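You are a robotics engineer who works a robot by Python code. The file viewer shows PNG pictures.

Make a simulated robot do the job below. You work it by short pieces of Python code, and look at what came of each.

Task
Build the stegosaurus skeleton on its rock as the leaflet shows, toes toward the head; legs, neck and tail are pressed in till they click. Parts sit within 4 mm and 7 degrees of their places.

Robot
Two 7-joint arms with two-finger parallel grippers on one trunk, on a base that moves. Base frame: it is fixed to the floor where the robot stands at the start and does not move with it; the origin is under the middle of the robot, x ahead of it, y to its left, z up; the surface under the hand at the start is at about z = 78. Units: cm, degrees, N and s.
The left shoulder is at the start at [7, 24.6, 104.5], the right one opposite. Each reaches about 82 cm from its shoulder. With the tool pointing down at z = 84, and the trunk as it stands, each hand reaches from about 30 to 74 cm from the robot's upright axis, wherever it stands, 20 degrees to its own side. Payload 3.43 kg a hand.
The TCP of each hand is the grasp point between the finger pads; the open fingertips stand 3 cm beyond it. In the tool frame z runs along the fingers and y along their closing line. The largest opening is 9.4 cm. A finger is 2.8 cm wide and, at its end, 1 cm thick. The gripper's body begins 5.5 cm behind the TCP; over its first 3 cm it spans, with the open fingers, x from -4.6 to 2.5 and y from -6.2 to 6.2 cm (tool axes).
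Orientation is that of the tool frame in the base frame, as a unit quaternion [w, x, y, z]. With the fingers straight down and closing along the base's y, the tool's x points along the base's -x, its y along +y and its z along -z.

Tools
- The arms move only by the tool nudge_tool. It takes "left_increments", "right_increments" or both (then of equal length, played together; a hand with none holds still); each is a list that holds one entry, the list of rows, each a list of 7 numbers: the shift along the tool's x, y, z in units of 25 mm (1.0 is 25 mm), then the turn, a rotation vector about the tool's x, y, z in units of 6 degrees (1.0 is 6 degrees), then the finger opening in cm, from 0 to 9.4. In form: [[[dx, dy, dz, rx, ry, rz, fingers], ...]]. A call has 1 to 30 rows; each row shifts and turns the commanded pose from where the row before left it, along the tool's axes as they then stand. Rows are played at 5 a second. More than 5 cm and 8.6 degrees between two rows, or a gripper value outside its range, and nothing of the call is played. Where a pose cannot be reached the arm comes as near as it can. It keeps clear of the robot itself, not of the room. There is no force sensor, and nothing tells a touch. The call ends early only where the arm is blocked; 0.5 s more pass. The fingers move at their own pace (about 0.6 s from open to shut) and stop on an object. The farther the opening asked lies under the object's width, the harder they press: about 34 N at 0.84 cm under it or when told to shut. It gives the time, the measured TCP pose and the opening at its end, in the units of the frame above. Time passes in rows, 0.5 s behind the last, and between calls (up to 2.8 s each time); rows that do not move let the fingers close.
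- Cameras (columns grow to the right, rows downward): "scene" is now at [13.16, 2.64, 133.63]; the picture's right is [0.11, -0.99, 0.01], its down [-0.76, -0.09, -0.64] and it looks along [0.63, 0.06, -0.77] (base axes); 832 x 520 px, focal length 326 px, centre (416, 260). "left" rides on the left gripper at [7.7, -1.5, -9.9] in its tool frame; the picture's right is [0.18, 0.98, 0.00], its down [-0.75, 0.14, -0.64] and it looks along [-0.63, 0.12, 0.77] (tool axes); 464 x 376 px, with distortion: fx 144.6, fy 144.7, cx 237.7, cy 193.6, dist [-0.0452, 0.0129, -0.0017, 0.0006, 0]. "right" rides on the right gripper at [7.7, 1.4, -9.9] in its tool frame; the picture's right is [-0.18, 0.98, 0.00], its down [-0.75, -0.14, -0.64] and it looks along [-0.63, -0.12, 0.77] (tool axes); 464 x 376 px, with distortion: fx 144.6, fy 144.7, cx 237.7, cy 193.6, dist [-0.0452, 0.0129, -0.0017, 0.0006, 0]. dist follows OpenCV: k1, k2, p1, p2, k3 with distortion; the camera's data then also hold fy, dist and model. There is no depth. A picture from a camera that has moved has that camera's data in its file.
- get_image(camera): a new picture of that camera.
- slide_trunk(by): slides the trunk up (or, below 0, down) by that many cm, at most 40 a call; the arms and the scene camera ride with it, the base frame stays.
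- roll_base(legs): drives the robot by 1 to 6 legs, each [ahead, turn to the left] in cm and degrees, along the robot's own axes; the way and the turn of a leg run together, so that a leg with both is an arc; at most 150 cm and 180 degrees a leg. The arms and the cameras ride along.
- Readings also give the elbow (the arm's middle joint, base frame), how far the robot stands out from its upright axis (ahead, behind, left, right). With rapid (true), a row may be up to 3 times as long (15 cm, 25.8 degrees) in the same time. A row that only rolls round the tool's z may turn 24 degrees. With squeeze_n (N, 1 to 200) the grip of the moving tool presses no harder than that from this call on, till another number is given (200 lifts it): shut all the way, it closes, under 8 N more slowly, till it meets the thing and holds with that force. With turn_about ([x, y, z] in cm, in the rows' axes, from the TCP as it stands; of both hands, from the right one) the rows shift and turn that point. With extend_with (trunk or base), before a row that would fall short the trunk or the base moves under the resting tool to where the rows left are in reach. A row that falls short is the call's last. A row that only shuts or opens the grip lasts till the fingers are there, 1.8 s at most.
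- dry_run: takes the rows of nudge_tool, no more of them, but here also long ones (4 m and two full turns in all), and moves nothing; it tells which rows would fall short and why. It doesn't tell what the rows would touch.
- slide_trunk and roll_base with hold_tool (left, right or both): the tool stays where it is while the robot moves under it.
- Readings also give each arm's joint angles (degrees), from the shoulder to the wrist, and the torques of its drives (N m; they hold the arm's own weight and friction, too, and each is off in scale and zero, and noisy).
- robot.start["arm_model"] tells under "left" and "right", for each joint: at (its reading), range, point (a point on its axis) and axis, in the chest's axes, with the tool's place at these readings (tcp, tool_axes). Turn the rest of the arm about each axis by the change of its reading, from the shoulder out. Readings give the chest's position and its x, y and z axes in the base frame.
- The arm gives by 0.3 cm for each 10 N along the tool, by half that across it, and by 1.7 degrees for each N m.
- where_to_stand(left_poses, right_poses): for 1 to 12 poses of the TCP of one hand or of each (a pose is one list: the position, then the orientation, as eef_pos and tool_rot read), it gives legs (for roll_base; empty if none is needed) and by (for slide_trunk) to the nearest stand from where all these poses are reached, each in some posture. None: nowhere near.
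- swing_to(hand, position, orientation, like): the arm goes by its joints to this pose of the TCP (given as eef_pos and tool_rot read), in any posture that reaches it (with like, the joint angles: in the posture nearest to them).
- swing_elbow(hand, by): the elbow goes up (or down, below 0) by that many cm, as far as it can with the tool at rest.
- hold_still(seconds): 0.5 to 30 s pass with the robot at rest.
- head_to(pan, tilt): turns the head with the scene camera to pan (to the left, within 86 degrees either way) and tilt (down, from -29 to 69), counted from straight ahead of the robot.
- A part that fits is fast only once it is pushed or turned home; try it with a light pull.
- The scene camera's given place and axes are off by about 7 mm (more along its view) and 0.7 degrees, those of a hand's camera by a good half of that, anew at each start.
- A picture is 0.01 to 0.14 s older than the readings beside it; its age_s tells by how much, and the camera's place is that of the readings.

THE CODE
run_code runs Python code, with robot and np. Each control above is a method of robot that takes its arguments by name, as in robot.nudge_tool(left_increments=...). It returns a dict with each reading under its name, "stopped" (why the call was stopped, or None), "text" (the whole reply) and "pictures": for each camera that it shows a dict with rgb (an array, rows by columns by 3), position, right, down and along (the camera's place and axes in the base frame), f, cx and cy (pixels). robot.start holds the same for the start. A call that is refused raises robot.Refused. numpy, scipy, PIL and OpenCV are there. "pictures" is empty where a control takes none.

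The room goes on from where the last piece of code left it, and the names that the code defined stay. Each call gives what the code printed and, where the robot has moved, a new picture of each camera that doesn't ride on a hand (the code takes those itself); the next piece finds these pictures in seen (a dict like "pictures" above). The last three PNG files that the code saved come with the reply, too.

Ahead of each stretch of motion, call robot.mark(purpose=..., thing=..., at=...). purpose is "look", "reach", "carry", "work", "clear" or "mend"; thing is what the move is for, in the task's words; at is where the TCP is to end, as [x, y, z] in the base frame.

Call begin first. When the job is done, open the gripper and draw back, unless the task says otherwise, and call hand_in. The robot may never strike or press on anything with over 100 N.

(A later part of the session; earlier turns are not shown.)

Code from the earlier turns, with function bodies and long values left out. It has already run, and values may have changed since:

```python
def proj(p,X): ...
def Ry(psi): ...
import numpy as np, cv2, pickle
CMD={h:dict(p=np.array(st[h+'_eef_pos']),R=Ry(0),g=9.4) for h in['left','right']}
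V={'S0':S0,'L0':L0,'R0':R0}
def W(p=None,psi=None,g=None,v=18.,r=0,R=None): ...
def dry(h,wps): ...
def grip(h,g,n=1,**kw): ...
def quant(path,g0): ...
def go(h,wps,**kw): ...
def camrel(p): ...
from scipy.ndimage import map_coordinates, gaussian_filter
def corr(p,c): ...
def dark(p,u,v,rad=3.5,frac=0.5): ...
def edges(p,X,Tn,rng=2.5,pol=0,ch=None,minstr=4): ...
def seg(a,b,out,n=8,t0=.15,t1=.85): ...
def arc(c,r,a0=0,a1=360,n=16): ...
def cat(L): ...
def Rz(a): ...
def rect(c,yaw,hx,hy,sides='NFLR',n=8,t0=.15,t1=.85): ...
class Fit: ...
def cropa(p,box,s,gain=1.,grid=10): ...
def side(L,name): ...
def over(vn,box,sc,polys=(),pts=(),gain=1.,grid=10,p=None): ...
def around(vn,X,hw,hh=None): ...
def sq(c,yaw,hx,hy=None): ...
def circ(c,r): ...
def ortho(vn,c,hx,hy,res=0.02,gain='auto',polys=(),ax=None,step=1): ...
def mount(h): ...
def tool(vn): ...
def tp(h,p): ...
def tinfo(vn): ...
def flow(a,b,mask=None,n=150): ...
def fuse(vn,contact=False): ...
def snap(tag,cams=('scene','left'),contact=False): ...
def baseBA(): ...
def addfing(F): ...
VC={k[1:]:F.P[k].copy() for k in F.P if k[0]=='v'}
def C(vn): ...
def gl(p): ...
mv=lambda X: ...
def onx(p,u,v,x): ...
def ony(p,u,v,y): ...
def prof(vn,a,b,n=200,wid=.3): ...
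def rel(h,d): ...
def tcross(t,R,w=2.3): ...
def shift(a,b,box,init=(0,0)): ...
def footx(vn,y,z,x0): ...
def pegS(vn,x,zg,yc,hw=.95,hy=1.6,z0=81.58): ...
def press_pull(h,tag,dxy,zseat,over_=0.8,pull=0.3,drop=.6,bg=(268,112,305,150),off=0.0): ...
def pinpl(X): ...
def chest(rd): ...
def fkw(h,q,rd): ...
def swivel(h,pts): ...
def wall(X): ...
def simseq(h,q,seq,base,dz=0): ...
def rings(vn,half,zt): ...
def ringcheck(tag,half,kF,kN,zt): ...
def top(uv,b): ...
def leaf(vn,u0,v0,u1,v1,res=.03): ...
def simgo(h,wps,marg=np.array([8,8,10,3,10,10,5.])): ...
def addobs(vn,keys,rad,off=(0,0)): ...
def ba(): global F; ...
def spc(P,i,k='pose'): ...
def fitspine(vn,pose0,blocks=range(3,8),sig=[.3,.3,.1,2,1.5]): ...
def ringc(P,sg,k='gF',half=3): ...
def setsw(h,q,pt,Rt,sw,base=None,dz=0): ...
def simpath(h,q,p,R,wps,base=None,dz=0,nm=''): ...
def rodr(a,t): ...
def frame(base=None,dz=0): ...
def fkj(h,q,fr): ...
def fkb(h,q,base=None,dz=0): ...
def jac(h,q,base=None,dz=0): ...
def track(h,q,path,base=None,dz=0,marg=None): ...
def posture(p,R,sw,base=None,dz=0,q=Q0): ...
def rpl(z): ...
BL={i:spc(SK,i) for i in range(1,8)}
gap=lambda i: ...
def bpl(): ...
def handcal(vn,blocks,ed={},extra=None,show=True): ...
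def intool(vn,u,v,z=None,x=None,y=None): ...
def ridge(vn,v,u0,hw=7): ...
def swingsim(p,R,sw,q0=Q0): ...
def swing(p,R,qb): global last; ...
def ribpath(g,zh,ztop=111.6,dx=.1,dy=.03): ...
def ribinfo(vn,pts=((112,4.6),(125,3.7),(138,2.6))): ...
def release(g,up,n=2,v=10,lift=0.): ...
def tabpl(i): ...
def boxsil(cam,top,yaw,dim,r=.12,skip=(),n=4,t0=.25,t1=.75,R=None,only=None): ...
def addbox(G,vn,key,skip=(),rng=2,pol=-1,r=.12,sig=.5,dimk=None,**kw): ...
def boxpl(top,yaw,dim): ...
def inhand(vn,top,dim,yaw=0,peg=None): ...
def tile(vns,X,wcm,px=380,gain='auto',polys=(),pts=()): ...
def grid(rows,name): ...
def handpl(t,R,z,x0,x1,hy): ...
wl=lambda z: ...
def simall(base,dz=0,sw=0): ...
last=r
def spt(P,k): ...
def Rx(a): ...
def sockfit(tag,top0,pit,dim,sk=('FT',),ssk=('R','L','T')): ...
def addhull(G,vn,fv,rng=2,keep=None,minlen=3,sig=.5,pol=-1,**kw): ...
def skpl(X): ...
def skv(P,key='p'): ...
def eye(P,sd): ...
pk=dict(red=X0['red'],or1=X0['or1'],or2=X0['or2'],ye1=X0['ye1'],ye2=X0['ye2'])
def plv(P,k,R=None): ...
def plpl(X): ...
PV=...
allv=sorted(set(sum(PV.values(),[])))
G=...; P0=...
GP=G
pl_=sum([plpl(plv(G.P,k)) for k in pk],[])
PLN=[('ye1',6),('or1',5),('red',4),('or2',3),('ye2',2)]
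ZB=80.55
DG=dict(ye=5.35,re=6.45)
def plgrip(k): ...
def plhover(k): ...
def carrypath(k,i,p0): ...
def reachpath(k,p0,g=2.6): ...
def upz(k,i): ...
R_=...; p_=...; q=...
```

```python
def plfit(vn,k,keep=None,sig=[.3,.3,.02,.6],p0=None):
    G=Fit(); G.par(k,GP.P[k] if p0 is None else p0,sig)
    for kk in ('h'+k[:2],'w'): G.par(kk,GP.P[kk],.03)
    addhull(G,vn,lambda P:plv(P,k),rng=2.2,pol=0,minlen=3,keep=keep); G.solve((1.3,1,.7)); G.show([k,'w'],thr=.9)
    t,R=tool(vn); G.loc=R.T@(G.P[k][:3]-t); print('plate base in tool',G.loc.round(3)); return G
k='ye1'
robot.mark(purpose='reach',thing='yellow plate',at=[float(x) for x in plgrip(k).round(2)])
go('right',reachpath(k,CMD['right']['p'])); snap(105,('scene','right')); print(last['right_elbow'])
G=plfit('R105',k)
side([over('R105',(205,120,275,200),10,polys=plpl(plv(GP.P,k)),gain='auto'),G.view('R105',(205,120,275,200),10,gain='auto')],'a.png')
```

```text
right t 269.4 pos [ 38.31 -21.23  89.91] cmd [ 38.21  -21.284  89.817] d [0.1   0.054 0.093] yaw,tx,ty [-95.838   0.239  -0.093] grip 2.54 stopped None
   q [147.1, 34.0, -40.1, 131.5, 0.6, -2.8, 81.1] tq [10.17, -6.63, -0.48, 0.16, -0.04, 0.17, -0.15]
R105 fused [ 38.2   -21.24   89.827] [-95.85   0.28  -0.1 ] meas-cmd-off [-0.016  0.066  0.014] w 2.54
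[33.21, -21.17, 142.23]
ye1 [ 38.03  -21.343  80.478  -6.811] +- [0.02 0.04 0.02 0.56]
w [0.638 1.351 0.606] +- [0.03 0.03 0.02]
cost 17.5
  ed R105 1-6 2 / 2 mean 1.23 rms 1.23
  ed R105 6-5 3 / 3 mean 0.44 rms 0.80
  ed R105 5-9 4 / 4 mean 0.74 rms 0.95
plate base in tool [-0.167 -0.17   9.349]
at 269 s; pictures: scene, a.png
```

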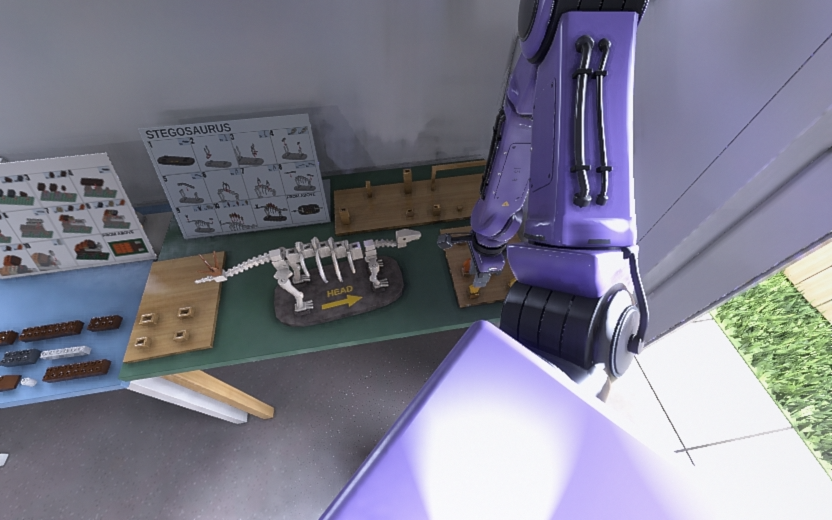

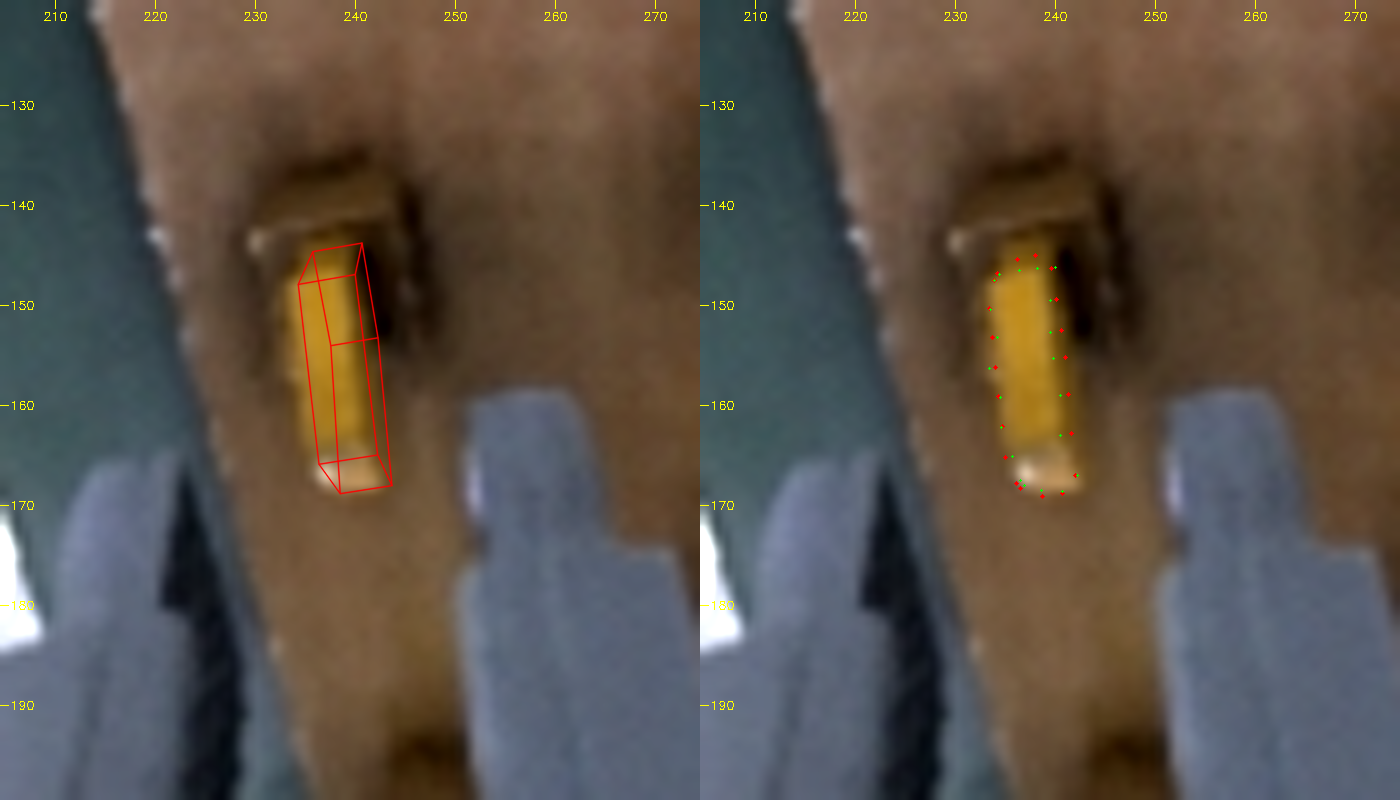

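```python
g_=plgrip(k)+[-.09,-.02,0]
go('right',[W(g_,v=6)]); snap(106,('right',))
grip('right',0.0,squeeze_n=20); snap(107,('right',))
if .45<last['right_grip_width']<.9:
    robot.mark(purpose='carry',thing='yellow plate',at=[float(x) for x in (BL[6]+[0,0,DG['ye']]).round(2)])
    go('right',[W(rel('right',(0,0,2.0)),v=4)]); snap(108,('scene','right'))
    side([over(vn,(218,135,258,195),14,gain='auto') for vn in ('R106','R107','R108')],'a.png')
```

```text
right t 270.7 pos [ 38.12 -21.33  86.08] cmd [ 38.12  -21.304  85.9  ] d [-0.    -0.026  0.18 ] yaw,tx,ty [-95.838   0.239  -0.093] grip 2.54 stopped None
   q [138.5, 39.6, -35.1, 127.1, -0.4, 2.4, 79.4] tq [10.36, -6.05, -0.47, 0.59, -0.05, 0.18, -0.14]
R106 fused [ 38.056 -21.283  85.964] [-95.87   0.22  -0.09] meas-cmd-off [-0.096  0.031  0.095] w 2.54
right t 272.4 pos [ 38.07 -21.26  85.99] cmd [ 38.12  -21.304  85.9  ] d [-0.05   0.044  0.09 ] yaw,tx,ty [-95.838  -0.069   0.247] grip 0.62 stopped None
   q [138.2, 39.2, -34.8, 126.8, 0.0, 1.9, 79.6] tq [10.99, -5.84, -0.53, 0.69, 0.05, 0.14, -0.11]
R107 fused [ 38.082 -21.273  85.913] [-95.89   0.     0.22] meas-cmd-off [-0.057  0.046  0.019] w 0.62
right t 273.6 pos [ 38.21 -21.35  88.02] cmd [ 38.12  -21.304  87.9  ] d [ 0.09  -0.046  0.12 ] yaw,tx,ty [-95.838  -0.069   0.247] grip 0.62 stopped None
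   q [142.8, 36.7, -37.7, 129.2, 0.7, -0.3, 79.8] tq [10.82, -7.2, -0.8, 0.65, 0.06, 0.0, -0.09]
R108 fused [ 38.108 -21.295  87.94 ] [-95.85   0.02   0.17] meas-cmd-off [-0.019  0.013  0.059] w 0.62
at 274 s; pictures: scene, a.png
```

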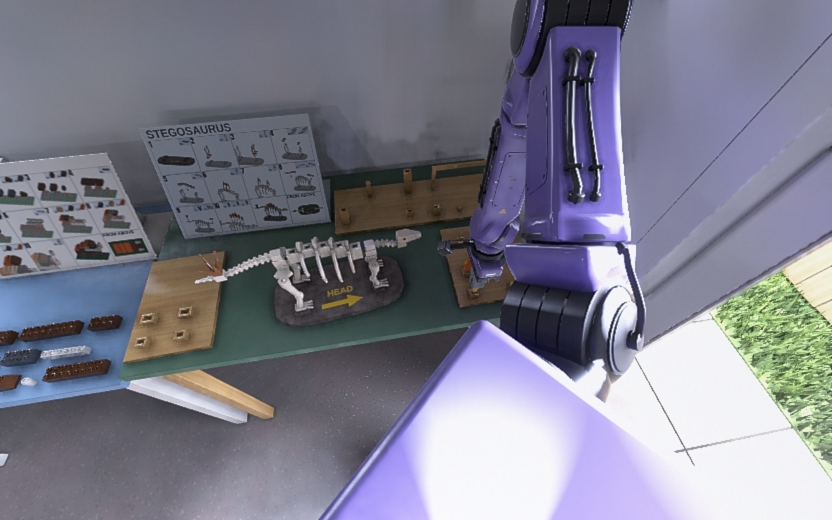

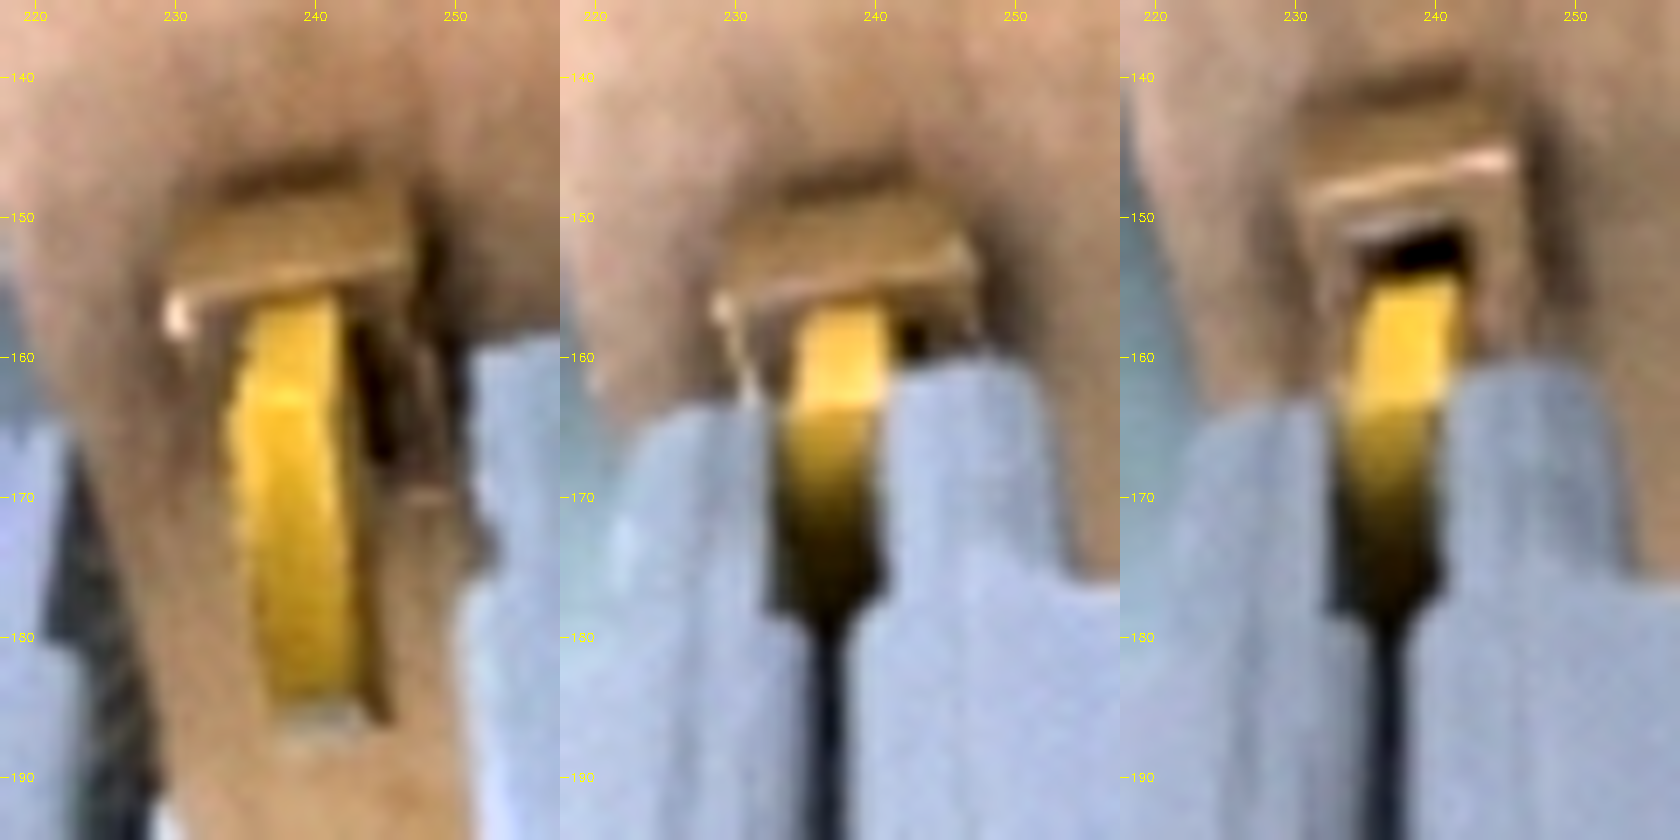

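```python
print('peg',[intool('R108',u,v,z=6.55).round(2) for u,v in((236,154.6),(241.5,153.8))],'hole',[intool('R108',u,v,z=7.55).round(2) for u,v in((235,151.7),(241.7,150.4))],'post',[intool('R108',u,v,z=7.38).round(2) for u,v in((230.3,148.5),(245.8,145.6))],'shoulder',[intool('R108',u,v,z=2.6).round(2) for u,v in((233.8,163.8),(240.5,162.8))])
i=6; wps=carrypath(k,i,CMD['right']['p']-[0,0,2])[1:]
print([w['p'] for w in wps]); dry('right',wps)
go('right',wps); snap(109,('scene','right')); print(last['right_elbow'])
pl=[sq(BL[j],.9,.914,1.167) for j in (2,3,4,5,6)]
side([over('R108',(218,135,258,180),14,gain='auto'),over('R109',(218,135,258,180),14,gain='auto'),over('R109',(190,20,280,200),4,polys=pl[1:])],'a.png')
```

```text
peg [array([ 0.48, -0.27,  6.55]), array([0.46, 0.38, 6.55])] hole [array([ 0.42, -0.42,  7.55]), array([0.43, 0.42, 7.55])] post [array([ 0.99, -0.87,  7.38]), array([1.  , 1.  , 7.38])] shoulder [array([ 1.44, -0.24,  2.6 ]), array([1.43, 0.38, 2.6 ])]
[array([ 38.12 , -21.304,  96.9  ]), (41.5, np.float64(-3.931147277971305), np.float64(105.38996456354634)), (np.float64(48.8004035942904), np.float64(5.068852722028695), np.float64(105.38996456354634)), (np.float64(48.8004035942904), np.float64(5.068852722028695), np.float64(102.83996456354635))]
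18 rows: every row is in reach
right t 277.7 pos [ 48.94   4.98 102.91] cmd [ 48.8     5.069 102.84 ] d [ 0.14  -0.089  0.07 ] yaw,tx,ty [-89.19    0.243   0.083] grip 0.62 stopped None
   q [145.3, -1.7, -10.4, 107.8, 23.8, -44.6, 118.9] tq [16.86, 0.25, -1.63, -4.06, 0.04, 0.18, -0.13]
R109 fused [ 48.864   5.035 102.823] [-89.22   0.25   0.1 ] meas-cmd-off [ 0.095 -0.05  -0.026] w 0.62
[26.17, -3.46, 146.62]
at 278 s; pictures: scene, a.png
```

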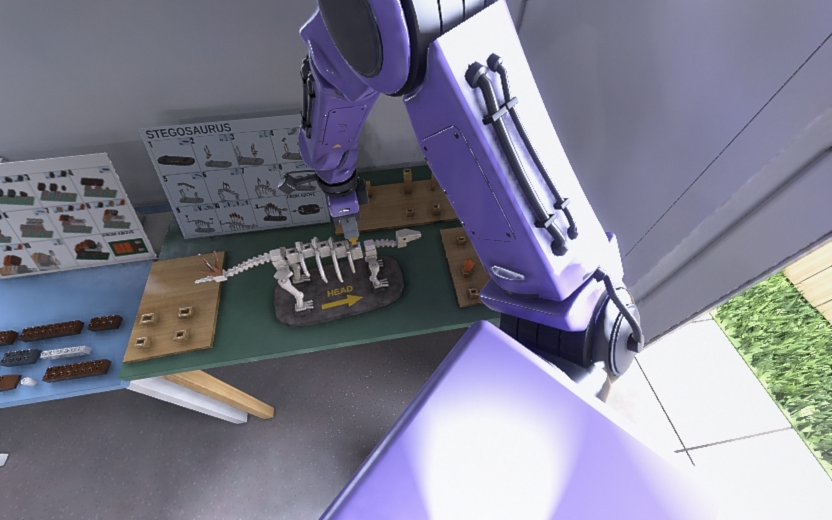

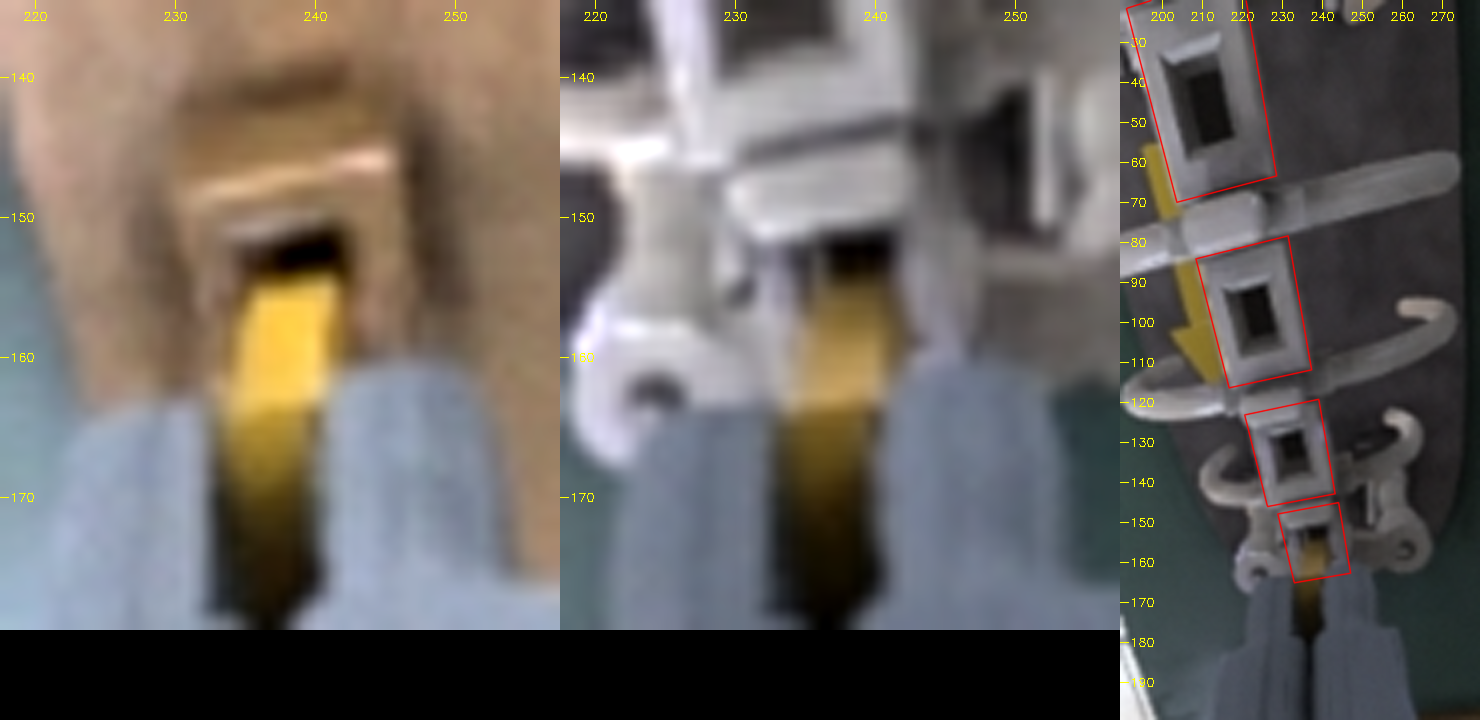

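```python
HD=dict(o=np.array([.60,.82]),i=np.array([.345,.55]),d=np.array([.3]))
def holecal(vn,blocks,free=False,show=True):
    VC.pop(vn,None); G=Fit(); G.par('v'+vn,np.zeros(6),[.15]*3+[.1]*3)
    G.par('b',[.914,1.167],.03); G.par('o',HD['o'],.1 if free else .02); G.par('i',HD['i'],.1 if free else .02); G.par('d',HD['d'],.1 if free else .02)
    cam=C(vn)['position']
    for j in blocks:
        G.ed(vn,lambda P,j=j:rect(BL[j],.9,P['b'][0],P['b'][1],'N',5,.15,.85),rng=2,pol=-1,name='N%d'%j)
        G.ed(vn,lambda P,j=j:rect(BL[j]-[0,0,P['d'][0]],.9,P['i'][0],P['i'][1],'F',4,.3,.7),rng=2,pol=1,name='hF%d'%j)
        G.ed(vn,lambda P,j=j:rect(BL[j]-[0,0,P['d'][0]],.9,P['i'][0],P['i'][1],'L',3,.4,.8),rng=2,pol=1,name='hL%d'%j)
        G.ed(vn,lambda P,j=j:rect(BL[j],.9,P['o'][0],P['o'][1],'N',4,.25,.75),rng=2,pol=1,name='oN%d'%j)
        G.ed(vn,lambda P,j=j:rect(BL[j],.9,P['o'][0],P['o'][1],'R',3,.3,.7),rng=2,pol=1,name='oR%d'%j)
    G.solve((1.2,1,.7))
    if show: G.show(thr=.9)
    q=corr(V[vn],G.P['v'+vn]); t,R=tool(q); return t,R,G
t,R,G=handcal('R109',[3,4,5],{3:'NF',4:'NF',5:'NF'}); print('BL6 in tool',R.T@(BL[6]-t))
t,R,G=holecal('R109',[3,4,5],free=True); print(t,'BL6 in tool',R.T@(BL[6]-t))
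side([G.view('R109',(185,15,250,90),10,gain=1.3),G.view('R109',(200,75,260,165),10,gain=1.3)],'a.png')
```

```text
vR109 [ 0.016  0.008 -0.068 -0.007 -0.046  0.033] +- [0.03 0.05 0.05 0.11 0.11 0.11]
cost 8.0
  ed R109 b3 4 / 8 mean -0.44 rms 0.46
  ed R109 b4 6 / 8 mean 0.42 rms 0.52
  ed R109 b5 7 / 8 mean 0.16 rms 0.45
hand in skeleton frame [ 48.876   5.069 102.881] [-89.28   0.25   0.12] shift [0.013 0.034 0.058]
BL6 in tool [-0.081 -0.112  7.391]
vR109 [ 0.01  -0.034  0.103 -0.039 -0.159  0.128] +- [0.04 0.07 0.09 0.1  0.09 0.09]
b [0.919 1.167] +- [0.03 0.03]
o [0.534 0.714] +- [0.03 0.07]
i [0.331 0.462] +- [0.03 0.07]
d [0.262] +- [0.08]
cost 10.4
  ed R109 oR3 0 / 3 
  ed R109 oR5 0 / 3 
[ 48.831   4.994 102.727] BL6 in tool [-0.002 -0.063  7.237]
at 278 s; pictures: a.png
```

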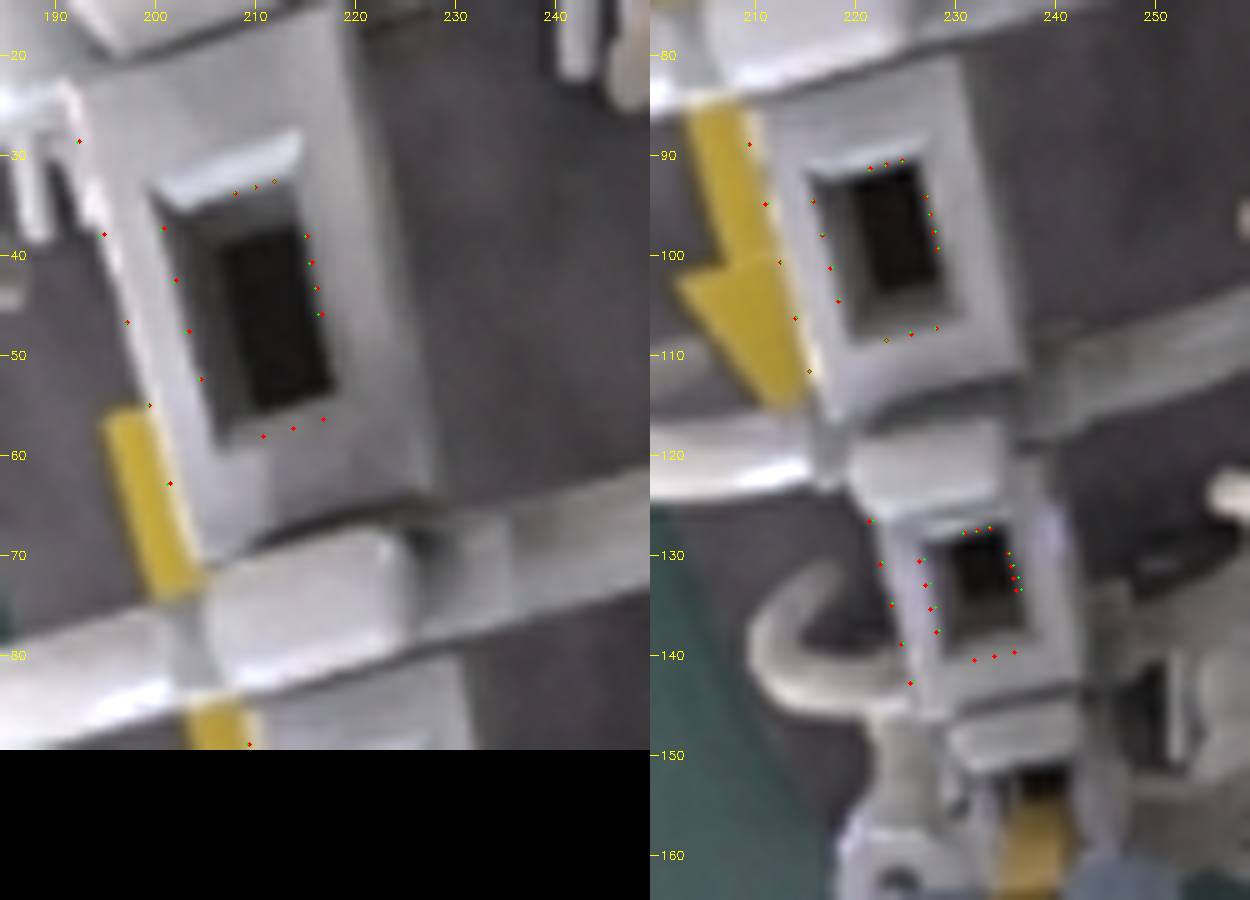

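```python
go('right',[W(rel('right',(-.1,0,-.45)),v=2,r=.15),W(rel('right',(-.1,0,-1.5)),v=1.6)]); snap(110,('scene','right'),contact=True)
t,R,G=holecal('R110',[4,5],show=False); print(t,'BL6 in tool',R.T@(BL[6]-t))
print('plate in hand',shift('R109','R110',(233,157,242,172)),'spine',shift('S109','S110',(288,238,340,285)))
side([over(vn,(218,135,258,180),14,gain='auto') for vn in ('R109','R110')]+[over('S110',(335,220,375,265),14)],'a.png')
```

```text
right t 279.1 pos [ 48.76   5.14 101.56] cmd [ 48.7     5.069 101.34 ] d [0.06  0.071 0.22 ] yaw,tx,ty [-89.19    0.08    0.082] grip 0.62 stopped None
   q [143.4, -1.6, -10.1, 107.9, 23.6, -42.2, 118.0] tq [16.63, -0.46, -1.28, -3.86, 0.16, 0.06, -0.07]
R110 fused [ 48.623   5.126 101.461] [-89.26   0.15   0.08] meas-cmd-off [-0.077  0.057  0.121] w 0.62
[ 48.706   5.129 101.394] BL6 in tool [-0.127  0.051  5.903]
plate in hand (array([-0.3 ,  1.09], dtype=float32), 0.963) spine (array([0.02, 0.1 ], dtype=float32), 0.995)
at 279 s; pictures: scene, a.png
```

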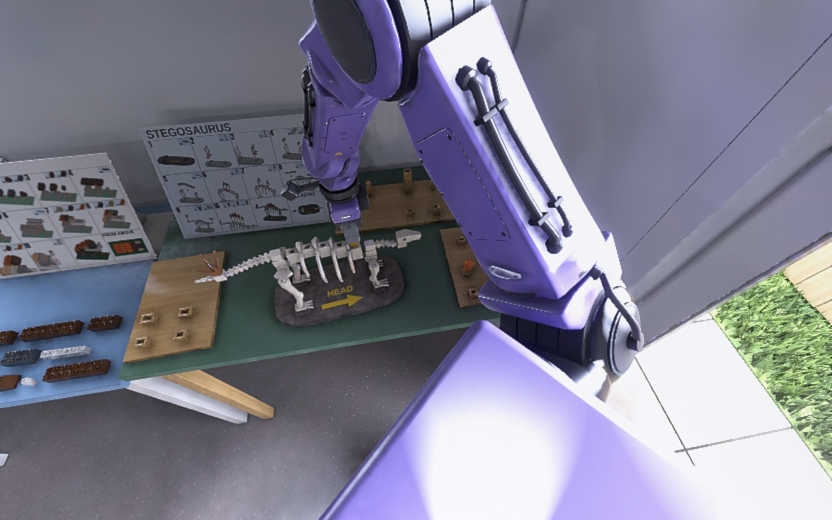

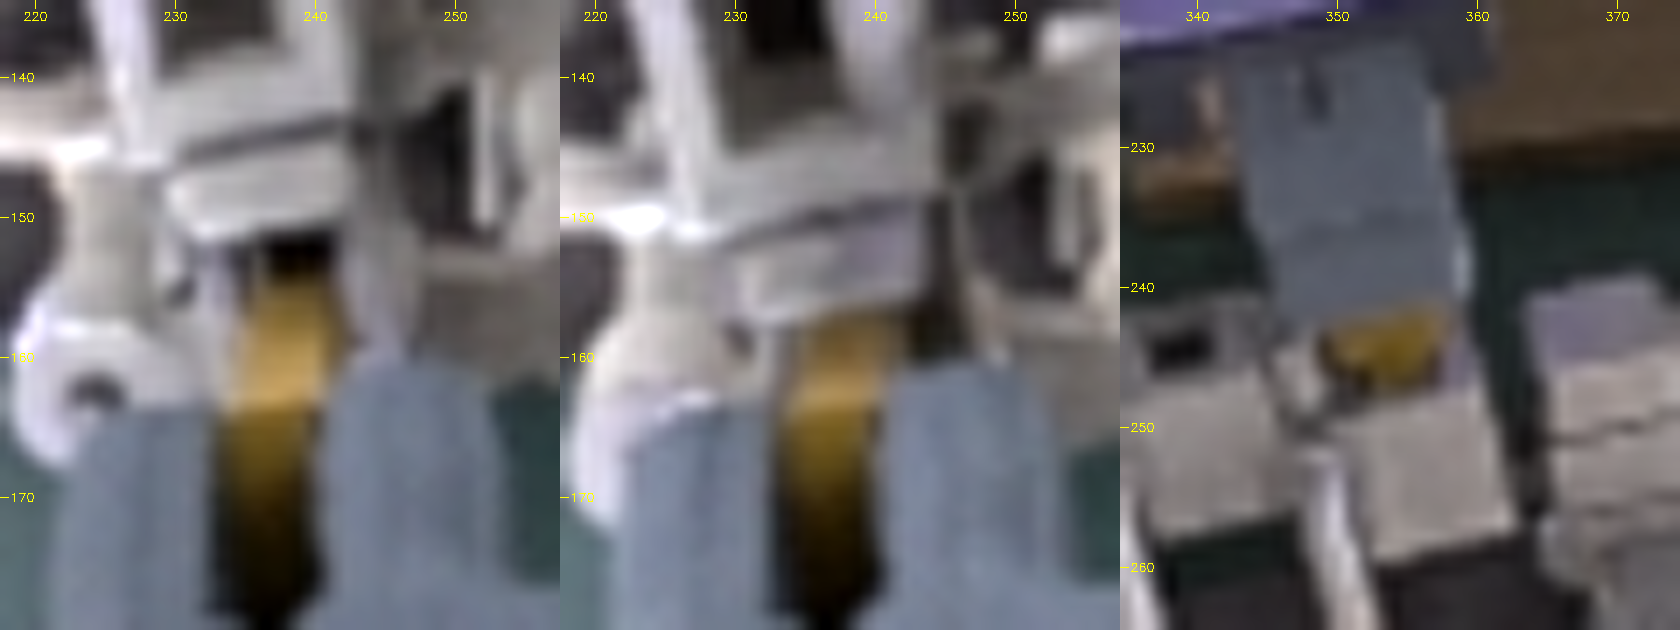

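```python
def finish(k,i,dz,tag,name):
    c=CMD['right']; p0=rel('right',(0,0,-dz)); go('right',[W(p0,v=1.6)])
    up=upz(k,i); robot.mark(purpose='clear',thing=name,at=[float(x) for x in np.r_[p0[:2],up].round(2)])
    release(2.6,up-p0[2],3); snap(tag,('scene','right'))
def platecheck(tag,k,i,done=()):
    G=Fit(); G.par(k,np.r_[BL[i],.9],[.3,.3,.4,3])
    for kk in ('h'+k[:2],'w'): G.par(kk,GP.P[kk],.02)
    vn='S%d'%tag; addhull(G,vn,lambda P:plv(P,k),rng=1.6,pol=0,minlen=3); G.solve((1,.7)); print('vs seat',(G.P[k]-np.r_[BL[i],.9]).round(2),G.sd[k].round(2))
    pl_=plpl(plv(dict(GP.P,**{k:np.r_[BL[i]+[.03,.05,-.08],.9]}),k))
    side([over('R%d'%tag,(205,120,275,200),8,polys=pl_,gain='auto'),over(vn,around(vn,BL[i]+[0,0,2],32),10),over(vn,around(vn,BL[i]+[0,0,2],22),14,polys=pl_)],'a.png')
finish(k,i,.47,111,'yellow plate'); platecheck(111,k,i)
```

```text
right t 280.0 pos [ 48.85   5.04 100.97] cmd [ 48.7     5.069 100.87 ] d [ 0.15  -0.029  0.1  ] yaw,tx,ty [-89.19    0.162   0.001] grip 0.62 stopped None
   q [142.7, -1.5, -10.0, 107.8, 23.5, -41.4, 117.7] tq [16.7, -0.28, -1.47, -3.71, 0.08, 0.11, -0.12]
right t 282.0 pos [ 48.71   5.16 104.39] cmd [ 48.7     5.069 104.257] d [0.01  0.091 0.133] yaw,tx,ty [-89.19    0.162   0.001] grip 2.6 stopped None
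   q [147.5, -2.4, -10.6, 108.3, 24.5, -46.8, 119.6] tq [16.75, -0.53, -1.91, -4.52, 0.09, 0.03, -0.08]
R111 fused [ 48.653   5.09  104.35 ] [-89.26   0.19   0.04] meas-cmd-off [-0.071  0.032  0.139] w 2.6
vs seat [ 0.02 -0.01  0.12 -0.05] [0.22 0.07 0.28 2.95]
at 282 s; pictures: scene, a.png
```

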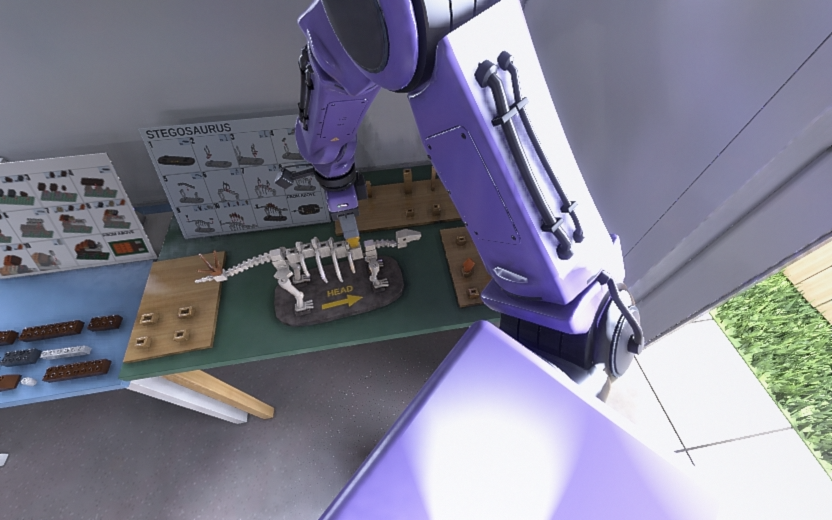

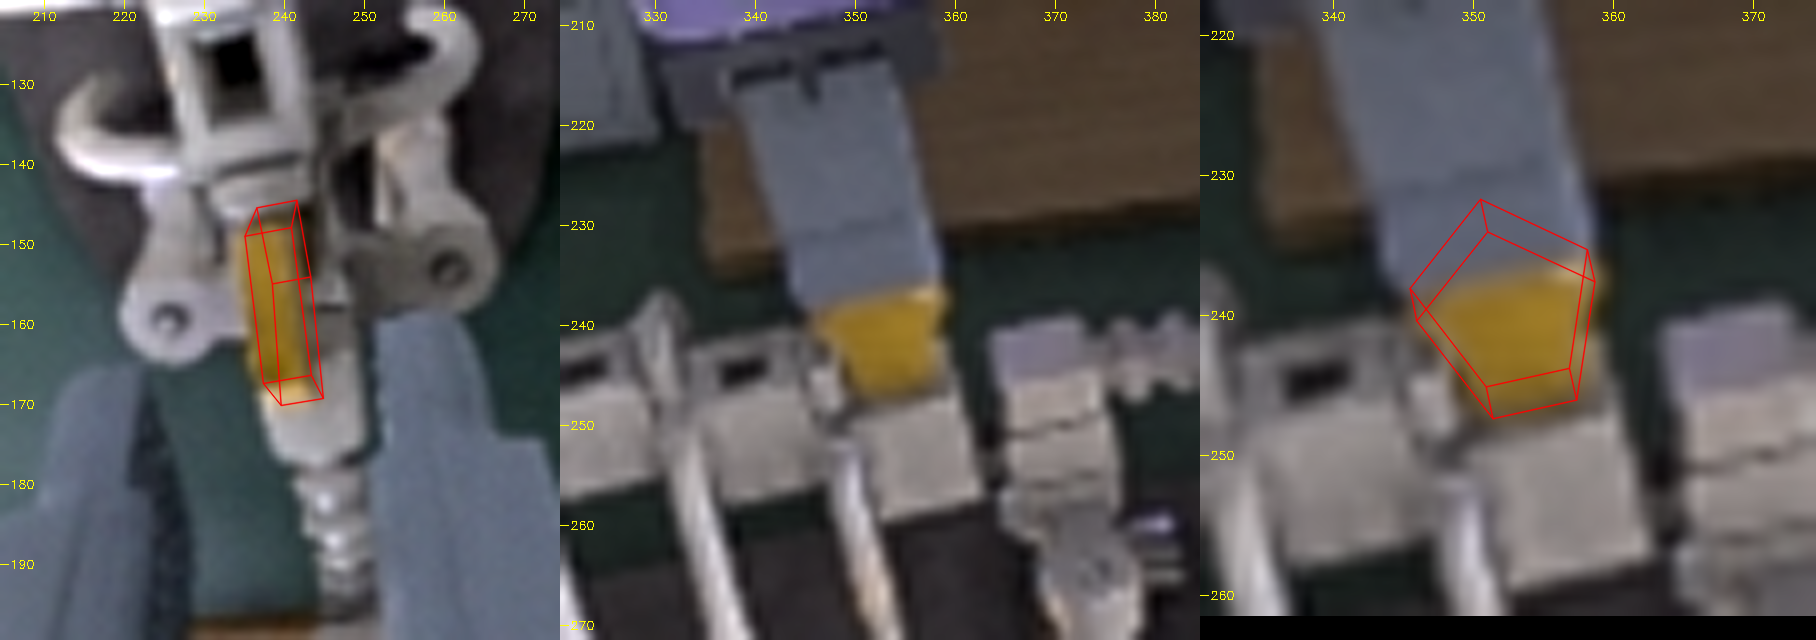

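```python
def topface(vn,k):
    """centre of the lit top slope at two heights, against the model"""
    X=plv(GP.P,k); p=C(vn); rgb=V[vn]['rgb'].astype(float); sat=rgb[...,0]-rgb[...,2 if k[0]=='y' else 1]; out=[]
    for f in (.15,.5,.85):
        a=X[2]+(X[3]-X[2])*f; b=X[7]+(X[8]-X[7])*f; ts=np.linspace(-1,2,301); uv=proj(p,a+(b-a)*ts[:,None]); s=map_coordinates(sat,[uv[:,1],uv[:,0]],order=3)
        h=(s.max()+max(s[:30].mean(),s[-30:].mean()))/2; j=np.where(s>h)[0]; out.append(((ts[j[0]]+ts[j[-1]])/2-.5)*GP.P['w'][2])
    return np.round(out,3)
print(topface('R105','ye1'))
k,i='or1',5
robot.mark(purpose='reach',thing='orange plate',at=[float(x) for x in plgrip(k).round(2)])
wps=reachpath(k,CMD['right']['p']); simpath('right',np.array(last['right_joint angles']),CMD['right']['p'],CMD['right']['R'],wps)
go('right',wps); snap(112,('scene','right')); print(last['right_elbow'],topface('R112',k))
side([over('R112',(205,120,275,200),10,polys=plpl(plv(GP.P,k)),gain='auto'),over('R112',(205,120,275,200),10,gain='auto')],'a.png')
```

```text
[-0.098 -0.082 -0.059]
         n14 q [145.  33. -38. 120.   6. -15.  84.] j1max 155 j2min -3 |j6|min 15 j7max 119 j4max 128 elb [ 34. -19. 142.] sw -1 d 40.9 wall 22.6
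right t 285.3 pos [ 44.66 -21.78  91.43] cmd [ 44.665 -21.905  91.114] d [-0.005  0.125  0.316] yaw,tx,ty [-95.915  -0.008  -0.162] grip 2.6 stopped None
   q [145.9, 32.7, -38.1, 120.3, 4.3, -15.6, 86.1] tq [11.2, -7.97, -0.51, -1.05, 0.05, 0.18, -0.08]
R112 fused [ 44.624 -21.832  91.281] [-95.89   0.06  -0.13] meas-cmd-off [-0.061  0.11   0.251] w 2.6
[33.29, -19.99, 142.22] [-0.046 -0.046 -0.049]
at 285 s; pictures: scene, a.png
```

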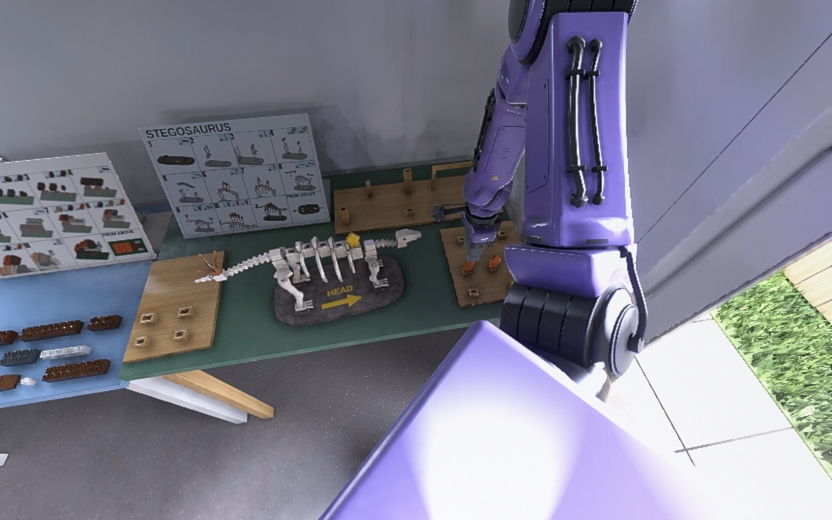

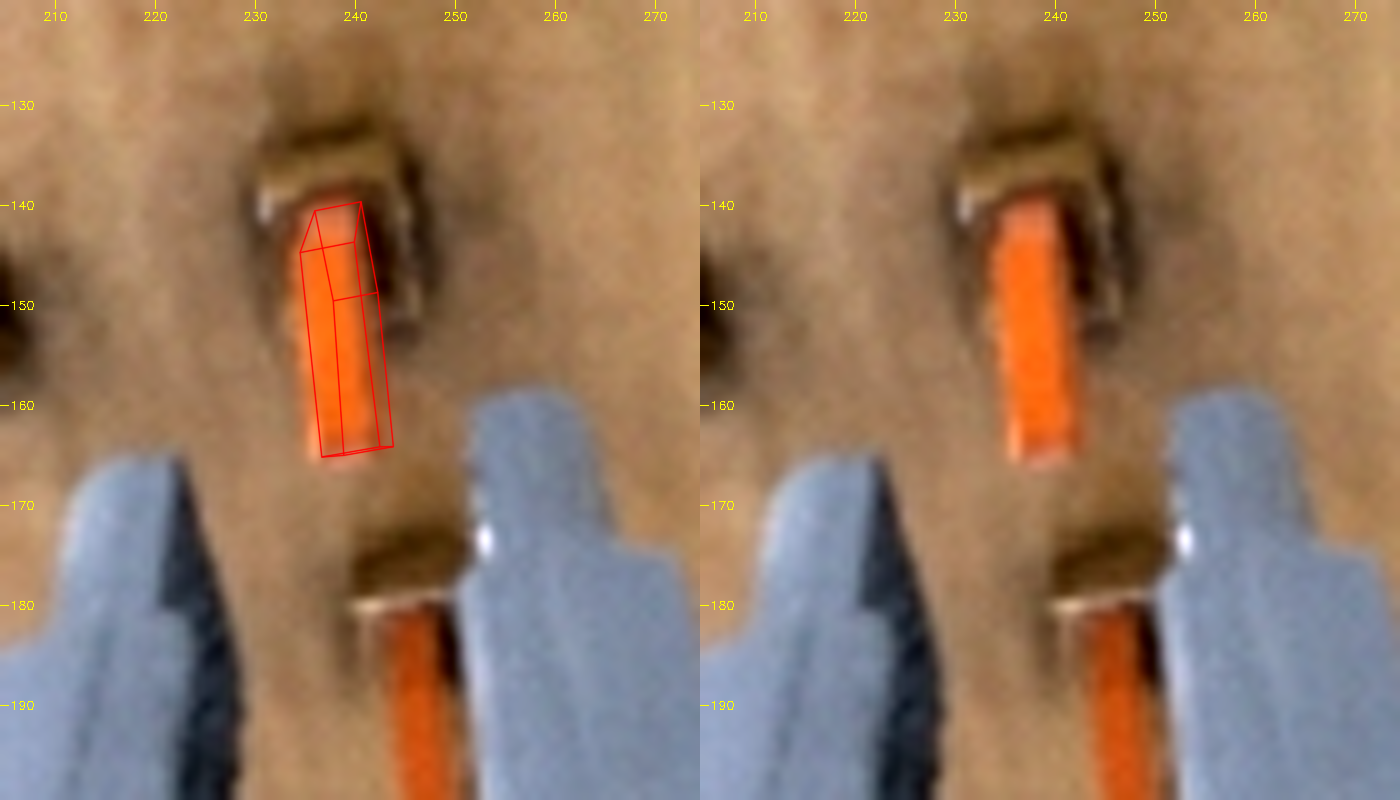

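```python
def pickplate(k,i,d,tag,name):
    go('right',[W(plgrip(k)+np.r_[d,0],v=6)]); snap(tag,('right',))
    grip('right',0.0,squeeze_n=20); snap(tag+1,('right',))
    if .45<last['right_grip_width']<.9:
        robot.mark(purpose='carry',thing=name,at=[float(x) for x in (BL[i]+[0,0,DG[k[:2]]]).round(2)])
        go('right',[W(rel('right',(0,0,2.0)),v=4)]); snap(tag+2,('scene','right'))
        side([over('R%d'%n,(218,130,258,185),14,gain='auto') for n in (tag,tag+1,tag+2)],'a.png')
pickplate(k,i,(-.04,-.02),113,'orange plate')
wps=carrypath(k,i,CMD['right']['p']-[0,0,2])[1:]; simpath('right',np.array(last['right_joint angles']),CMD['right']['p'],CMD['right']['R'],wps); print([np.round(w['p'],1) for w in wps]); dry('right',wps)
```

```text
right t 286.7 pos [ 44.75 -21.93  86.6 ] cmd [ 44.625 -21.925  86.5  ] d [ 0.125 -0.005  0.1  ] yaw,tx,ty [-95.915  -0.008  -0.162] grip 2.6 stopped None
   q [136.4, 38.2, -32.7, 115.5, 3.3, -10.2, 84.2] tq [11.79, -6.27, -0.44, -0.74, 0.02, 0.17, -0.13]
R113 fused [ 44.641 -21.905  86.559] [-95.89   0.03  -0.11] meas-cmd-off [0.025 0.03  0.089] w 2.6
right t 287.6 pos [ 44.6  -21.88  86.61] cmd [ 44.625 -21.925  86.5  ] d [-0.025  0.045  0.11 ] yaw,tx,ty [-95.915  -0.162   0.008] grip 0.63 stopped None
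   q [136.5, 38.0, -32.8, 115.6, 3.4, -10.3, 84.3] tq [11.6, -6.91, -0.65, -0.07, 0.02, 0.04, -0.11]
R114 fused [ 44.587 -21.897  86.555] [-95.95  -0.11  -0.03] meas-cmd-off [-0.056  0.042  0.082] w 0.63
right t 288.9 pos [ 44.63 -22.01  88.65] cmd [ 44.625 -21.925  88.5  ] d [ 0.005 -0.085  0.15 ] yaw,tx,ty [-95.838  -0.239   0.093] grip 0.61 stopped None
   q [140.4, 35.6, -35.3, 117.7, 4.3, -12.5, 84.6] tq [12.11, -6.89, -0.91, -0.76, 0.0, 0.0, -0.12]
R115 fused [ 44.586 -21.967  88.617] [-95.86  -0.19   0.06] meas-cmd-off [-0.058 -0.063  0.175] w 0.61
         n18 q [147.  -6.  -9. 104.  27. -51. 124.] j1max 163 j2min -6 |j6|min 13 j7max 125 j4max 131 elb [ 26.  -1. 146.] sw -10 d 43.2 wall 22.4
[array([ 44.6, -21.9,  97.5]), array([ 41.5,  -0.7, 107.6]), array([ 48.8,   8.3, 107.6]), array([ 48.8,   8.3, 105. ])]
18 rows: every row is in reach
at 289 s; pictures: scene, a.png
```

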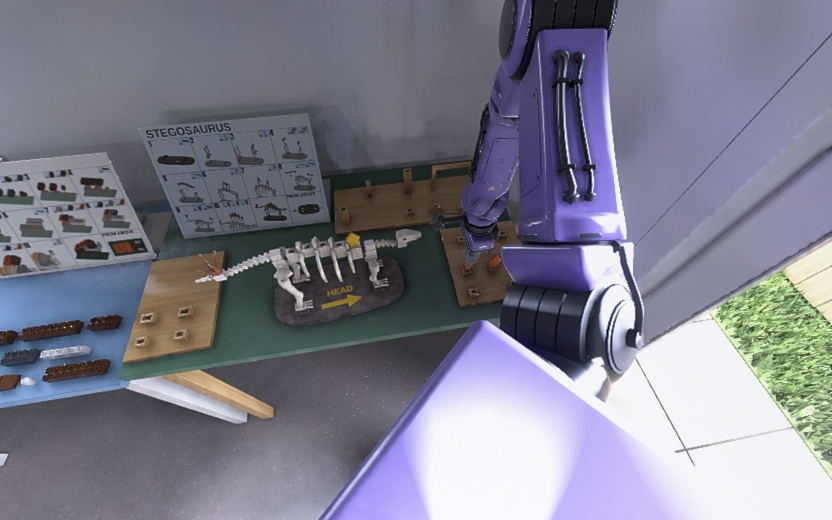

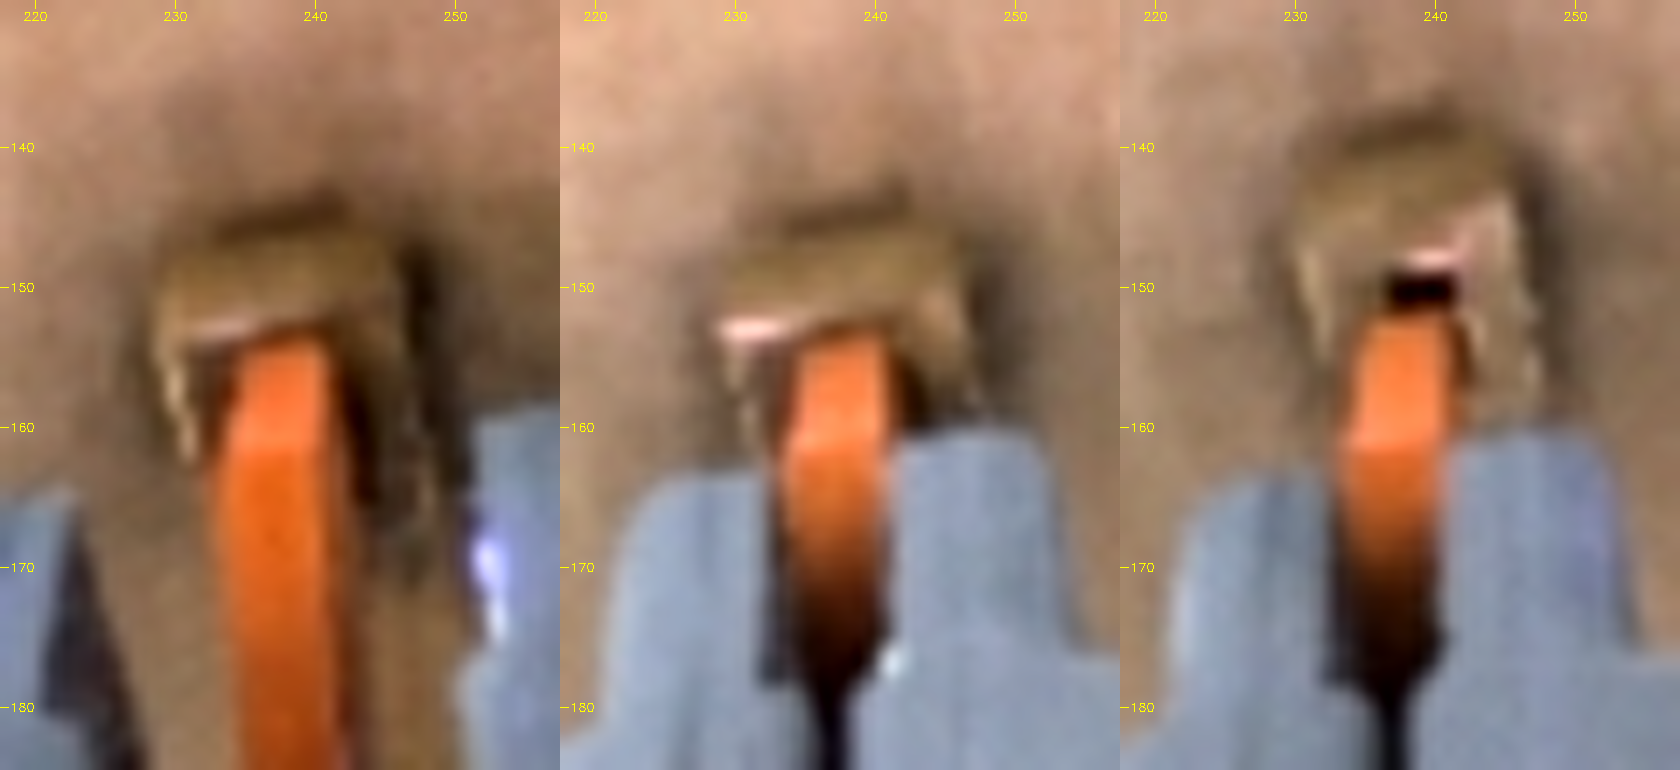

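```python
def hoverplate(k,i,tag,wps,blocks):
    go('right',wps); snap(tag,('scene','right')); print(last['right_elbow']); vn='R%d'%tag
    try:
        t,R,G=handcal(vn,blocks,{j:'NF' for j in blocks},show=False); print('  seat in tool (dark holes)',(R.T@(BL[i]-t)).round(3))
    except Exception as e: print(e)
    t,R,G=holecal(vn,blocks,show=False); print('  seat in tool (edges)',(R.T@(BL[i]-t)).round(3),'cost',round(G.cost,1))
    side([over('R%d'%(tag-1),(218,132,258,177),14,gain='auto'),over(vn,(218,132,258,177),14,gain='auto'),G.view(vn,(190,20,270,180),4,gain=1.2)],'a.png')
HD=dict(o=np.array([.534,.74]),i=np.array([.331,.49]),d=np.array([.265]))
for vn,bl,j in (('R109',[3,4,5],6),('R110',[4,5],6)):
    t,R,G=holecal(vn,bl,show=False); print(vn,(R.T@(BL[j]-t)).round(3))
print('peg',[intool('R115',u,v,z=7.2).round(2) for u,v in((236,152.3),(241.2,151.5))],'hole',[intool('R115',u,v,z=8.25).round(2) for u,v in((236.5,149.3),(241.5,148.6))],'shoulder',[intool('R115',u,v,z=2.75).round(2) for u,v in((233.6,162),(240.5,161))])
for w in wps[2:]: w['p']=np.array(w['p'])+[-.08,0,0]
hoverplate(k,i,116,wps,[2,3,4])
```

```text
R109 [-0.011 -0.066  7.255]
R110 [-0.04   0.027  5.93 ]
peg [array([ 0.47, -0.28,  7.2 ]), array([0.46, 0.35, 7.2 ])] hole [array([ 0.39, -0.24,  8.25]), array([0.36, 0.39, 8.25])] shoulder [array([ 1.55, -0.24,  2.75]), array([1.53, 0.4 , 2.75])]
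right t 293.0 pos [ 48.8    8.29 105.14] cmd [ 48.673   8.268 105.002] d [0.127 0.022 0.138] yaw,tx,ty [-89.027  -0.245   0.241] grip 0.61 stopped None
   q [146.5, -4.9, -8.0, 104.3, 25.5, -50.3, 124.4] tq [17.77, 0.72, -1.91, -4.12, 0.1, 0.13, -0.13]
R116 fused [ 48.682   8.261 105.079] [-88.99  -0.17   0.15] meas-cmd-off [ 0.013 -0.009  0.115] w 0.61
[24.75, -2.73, 146.57]
hand in skeleton frame [ 48.763   8.257 105.053] [-89.01  -0.18   0.11] shift [ 0.081 -0.005 -0.027]
  seat in tool (dark holes) [-0.013 -0.044  8.   ]
  seat in tool (edges) [ 0.063 -0.051  7.979] cost 9.3
at 293 s; pictures: scene, a.png
```

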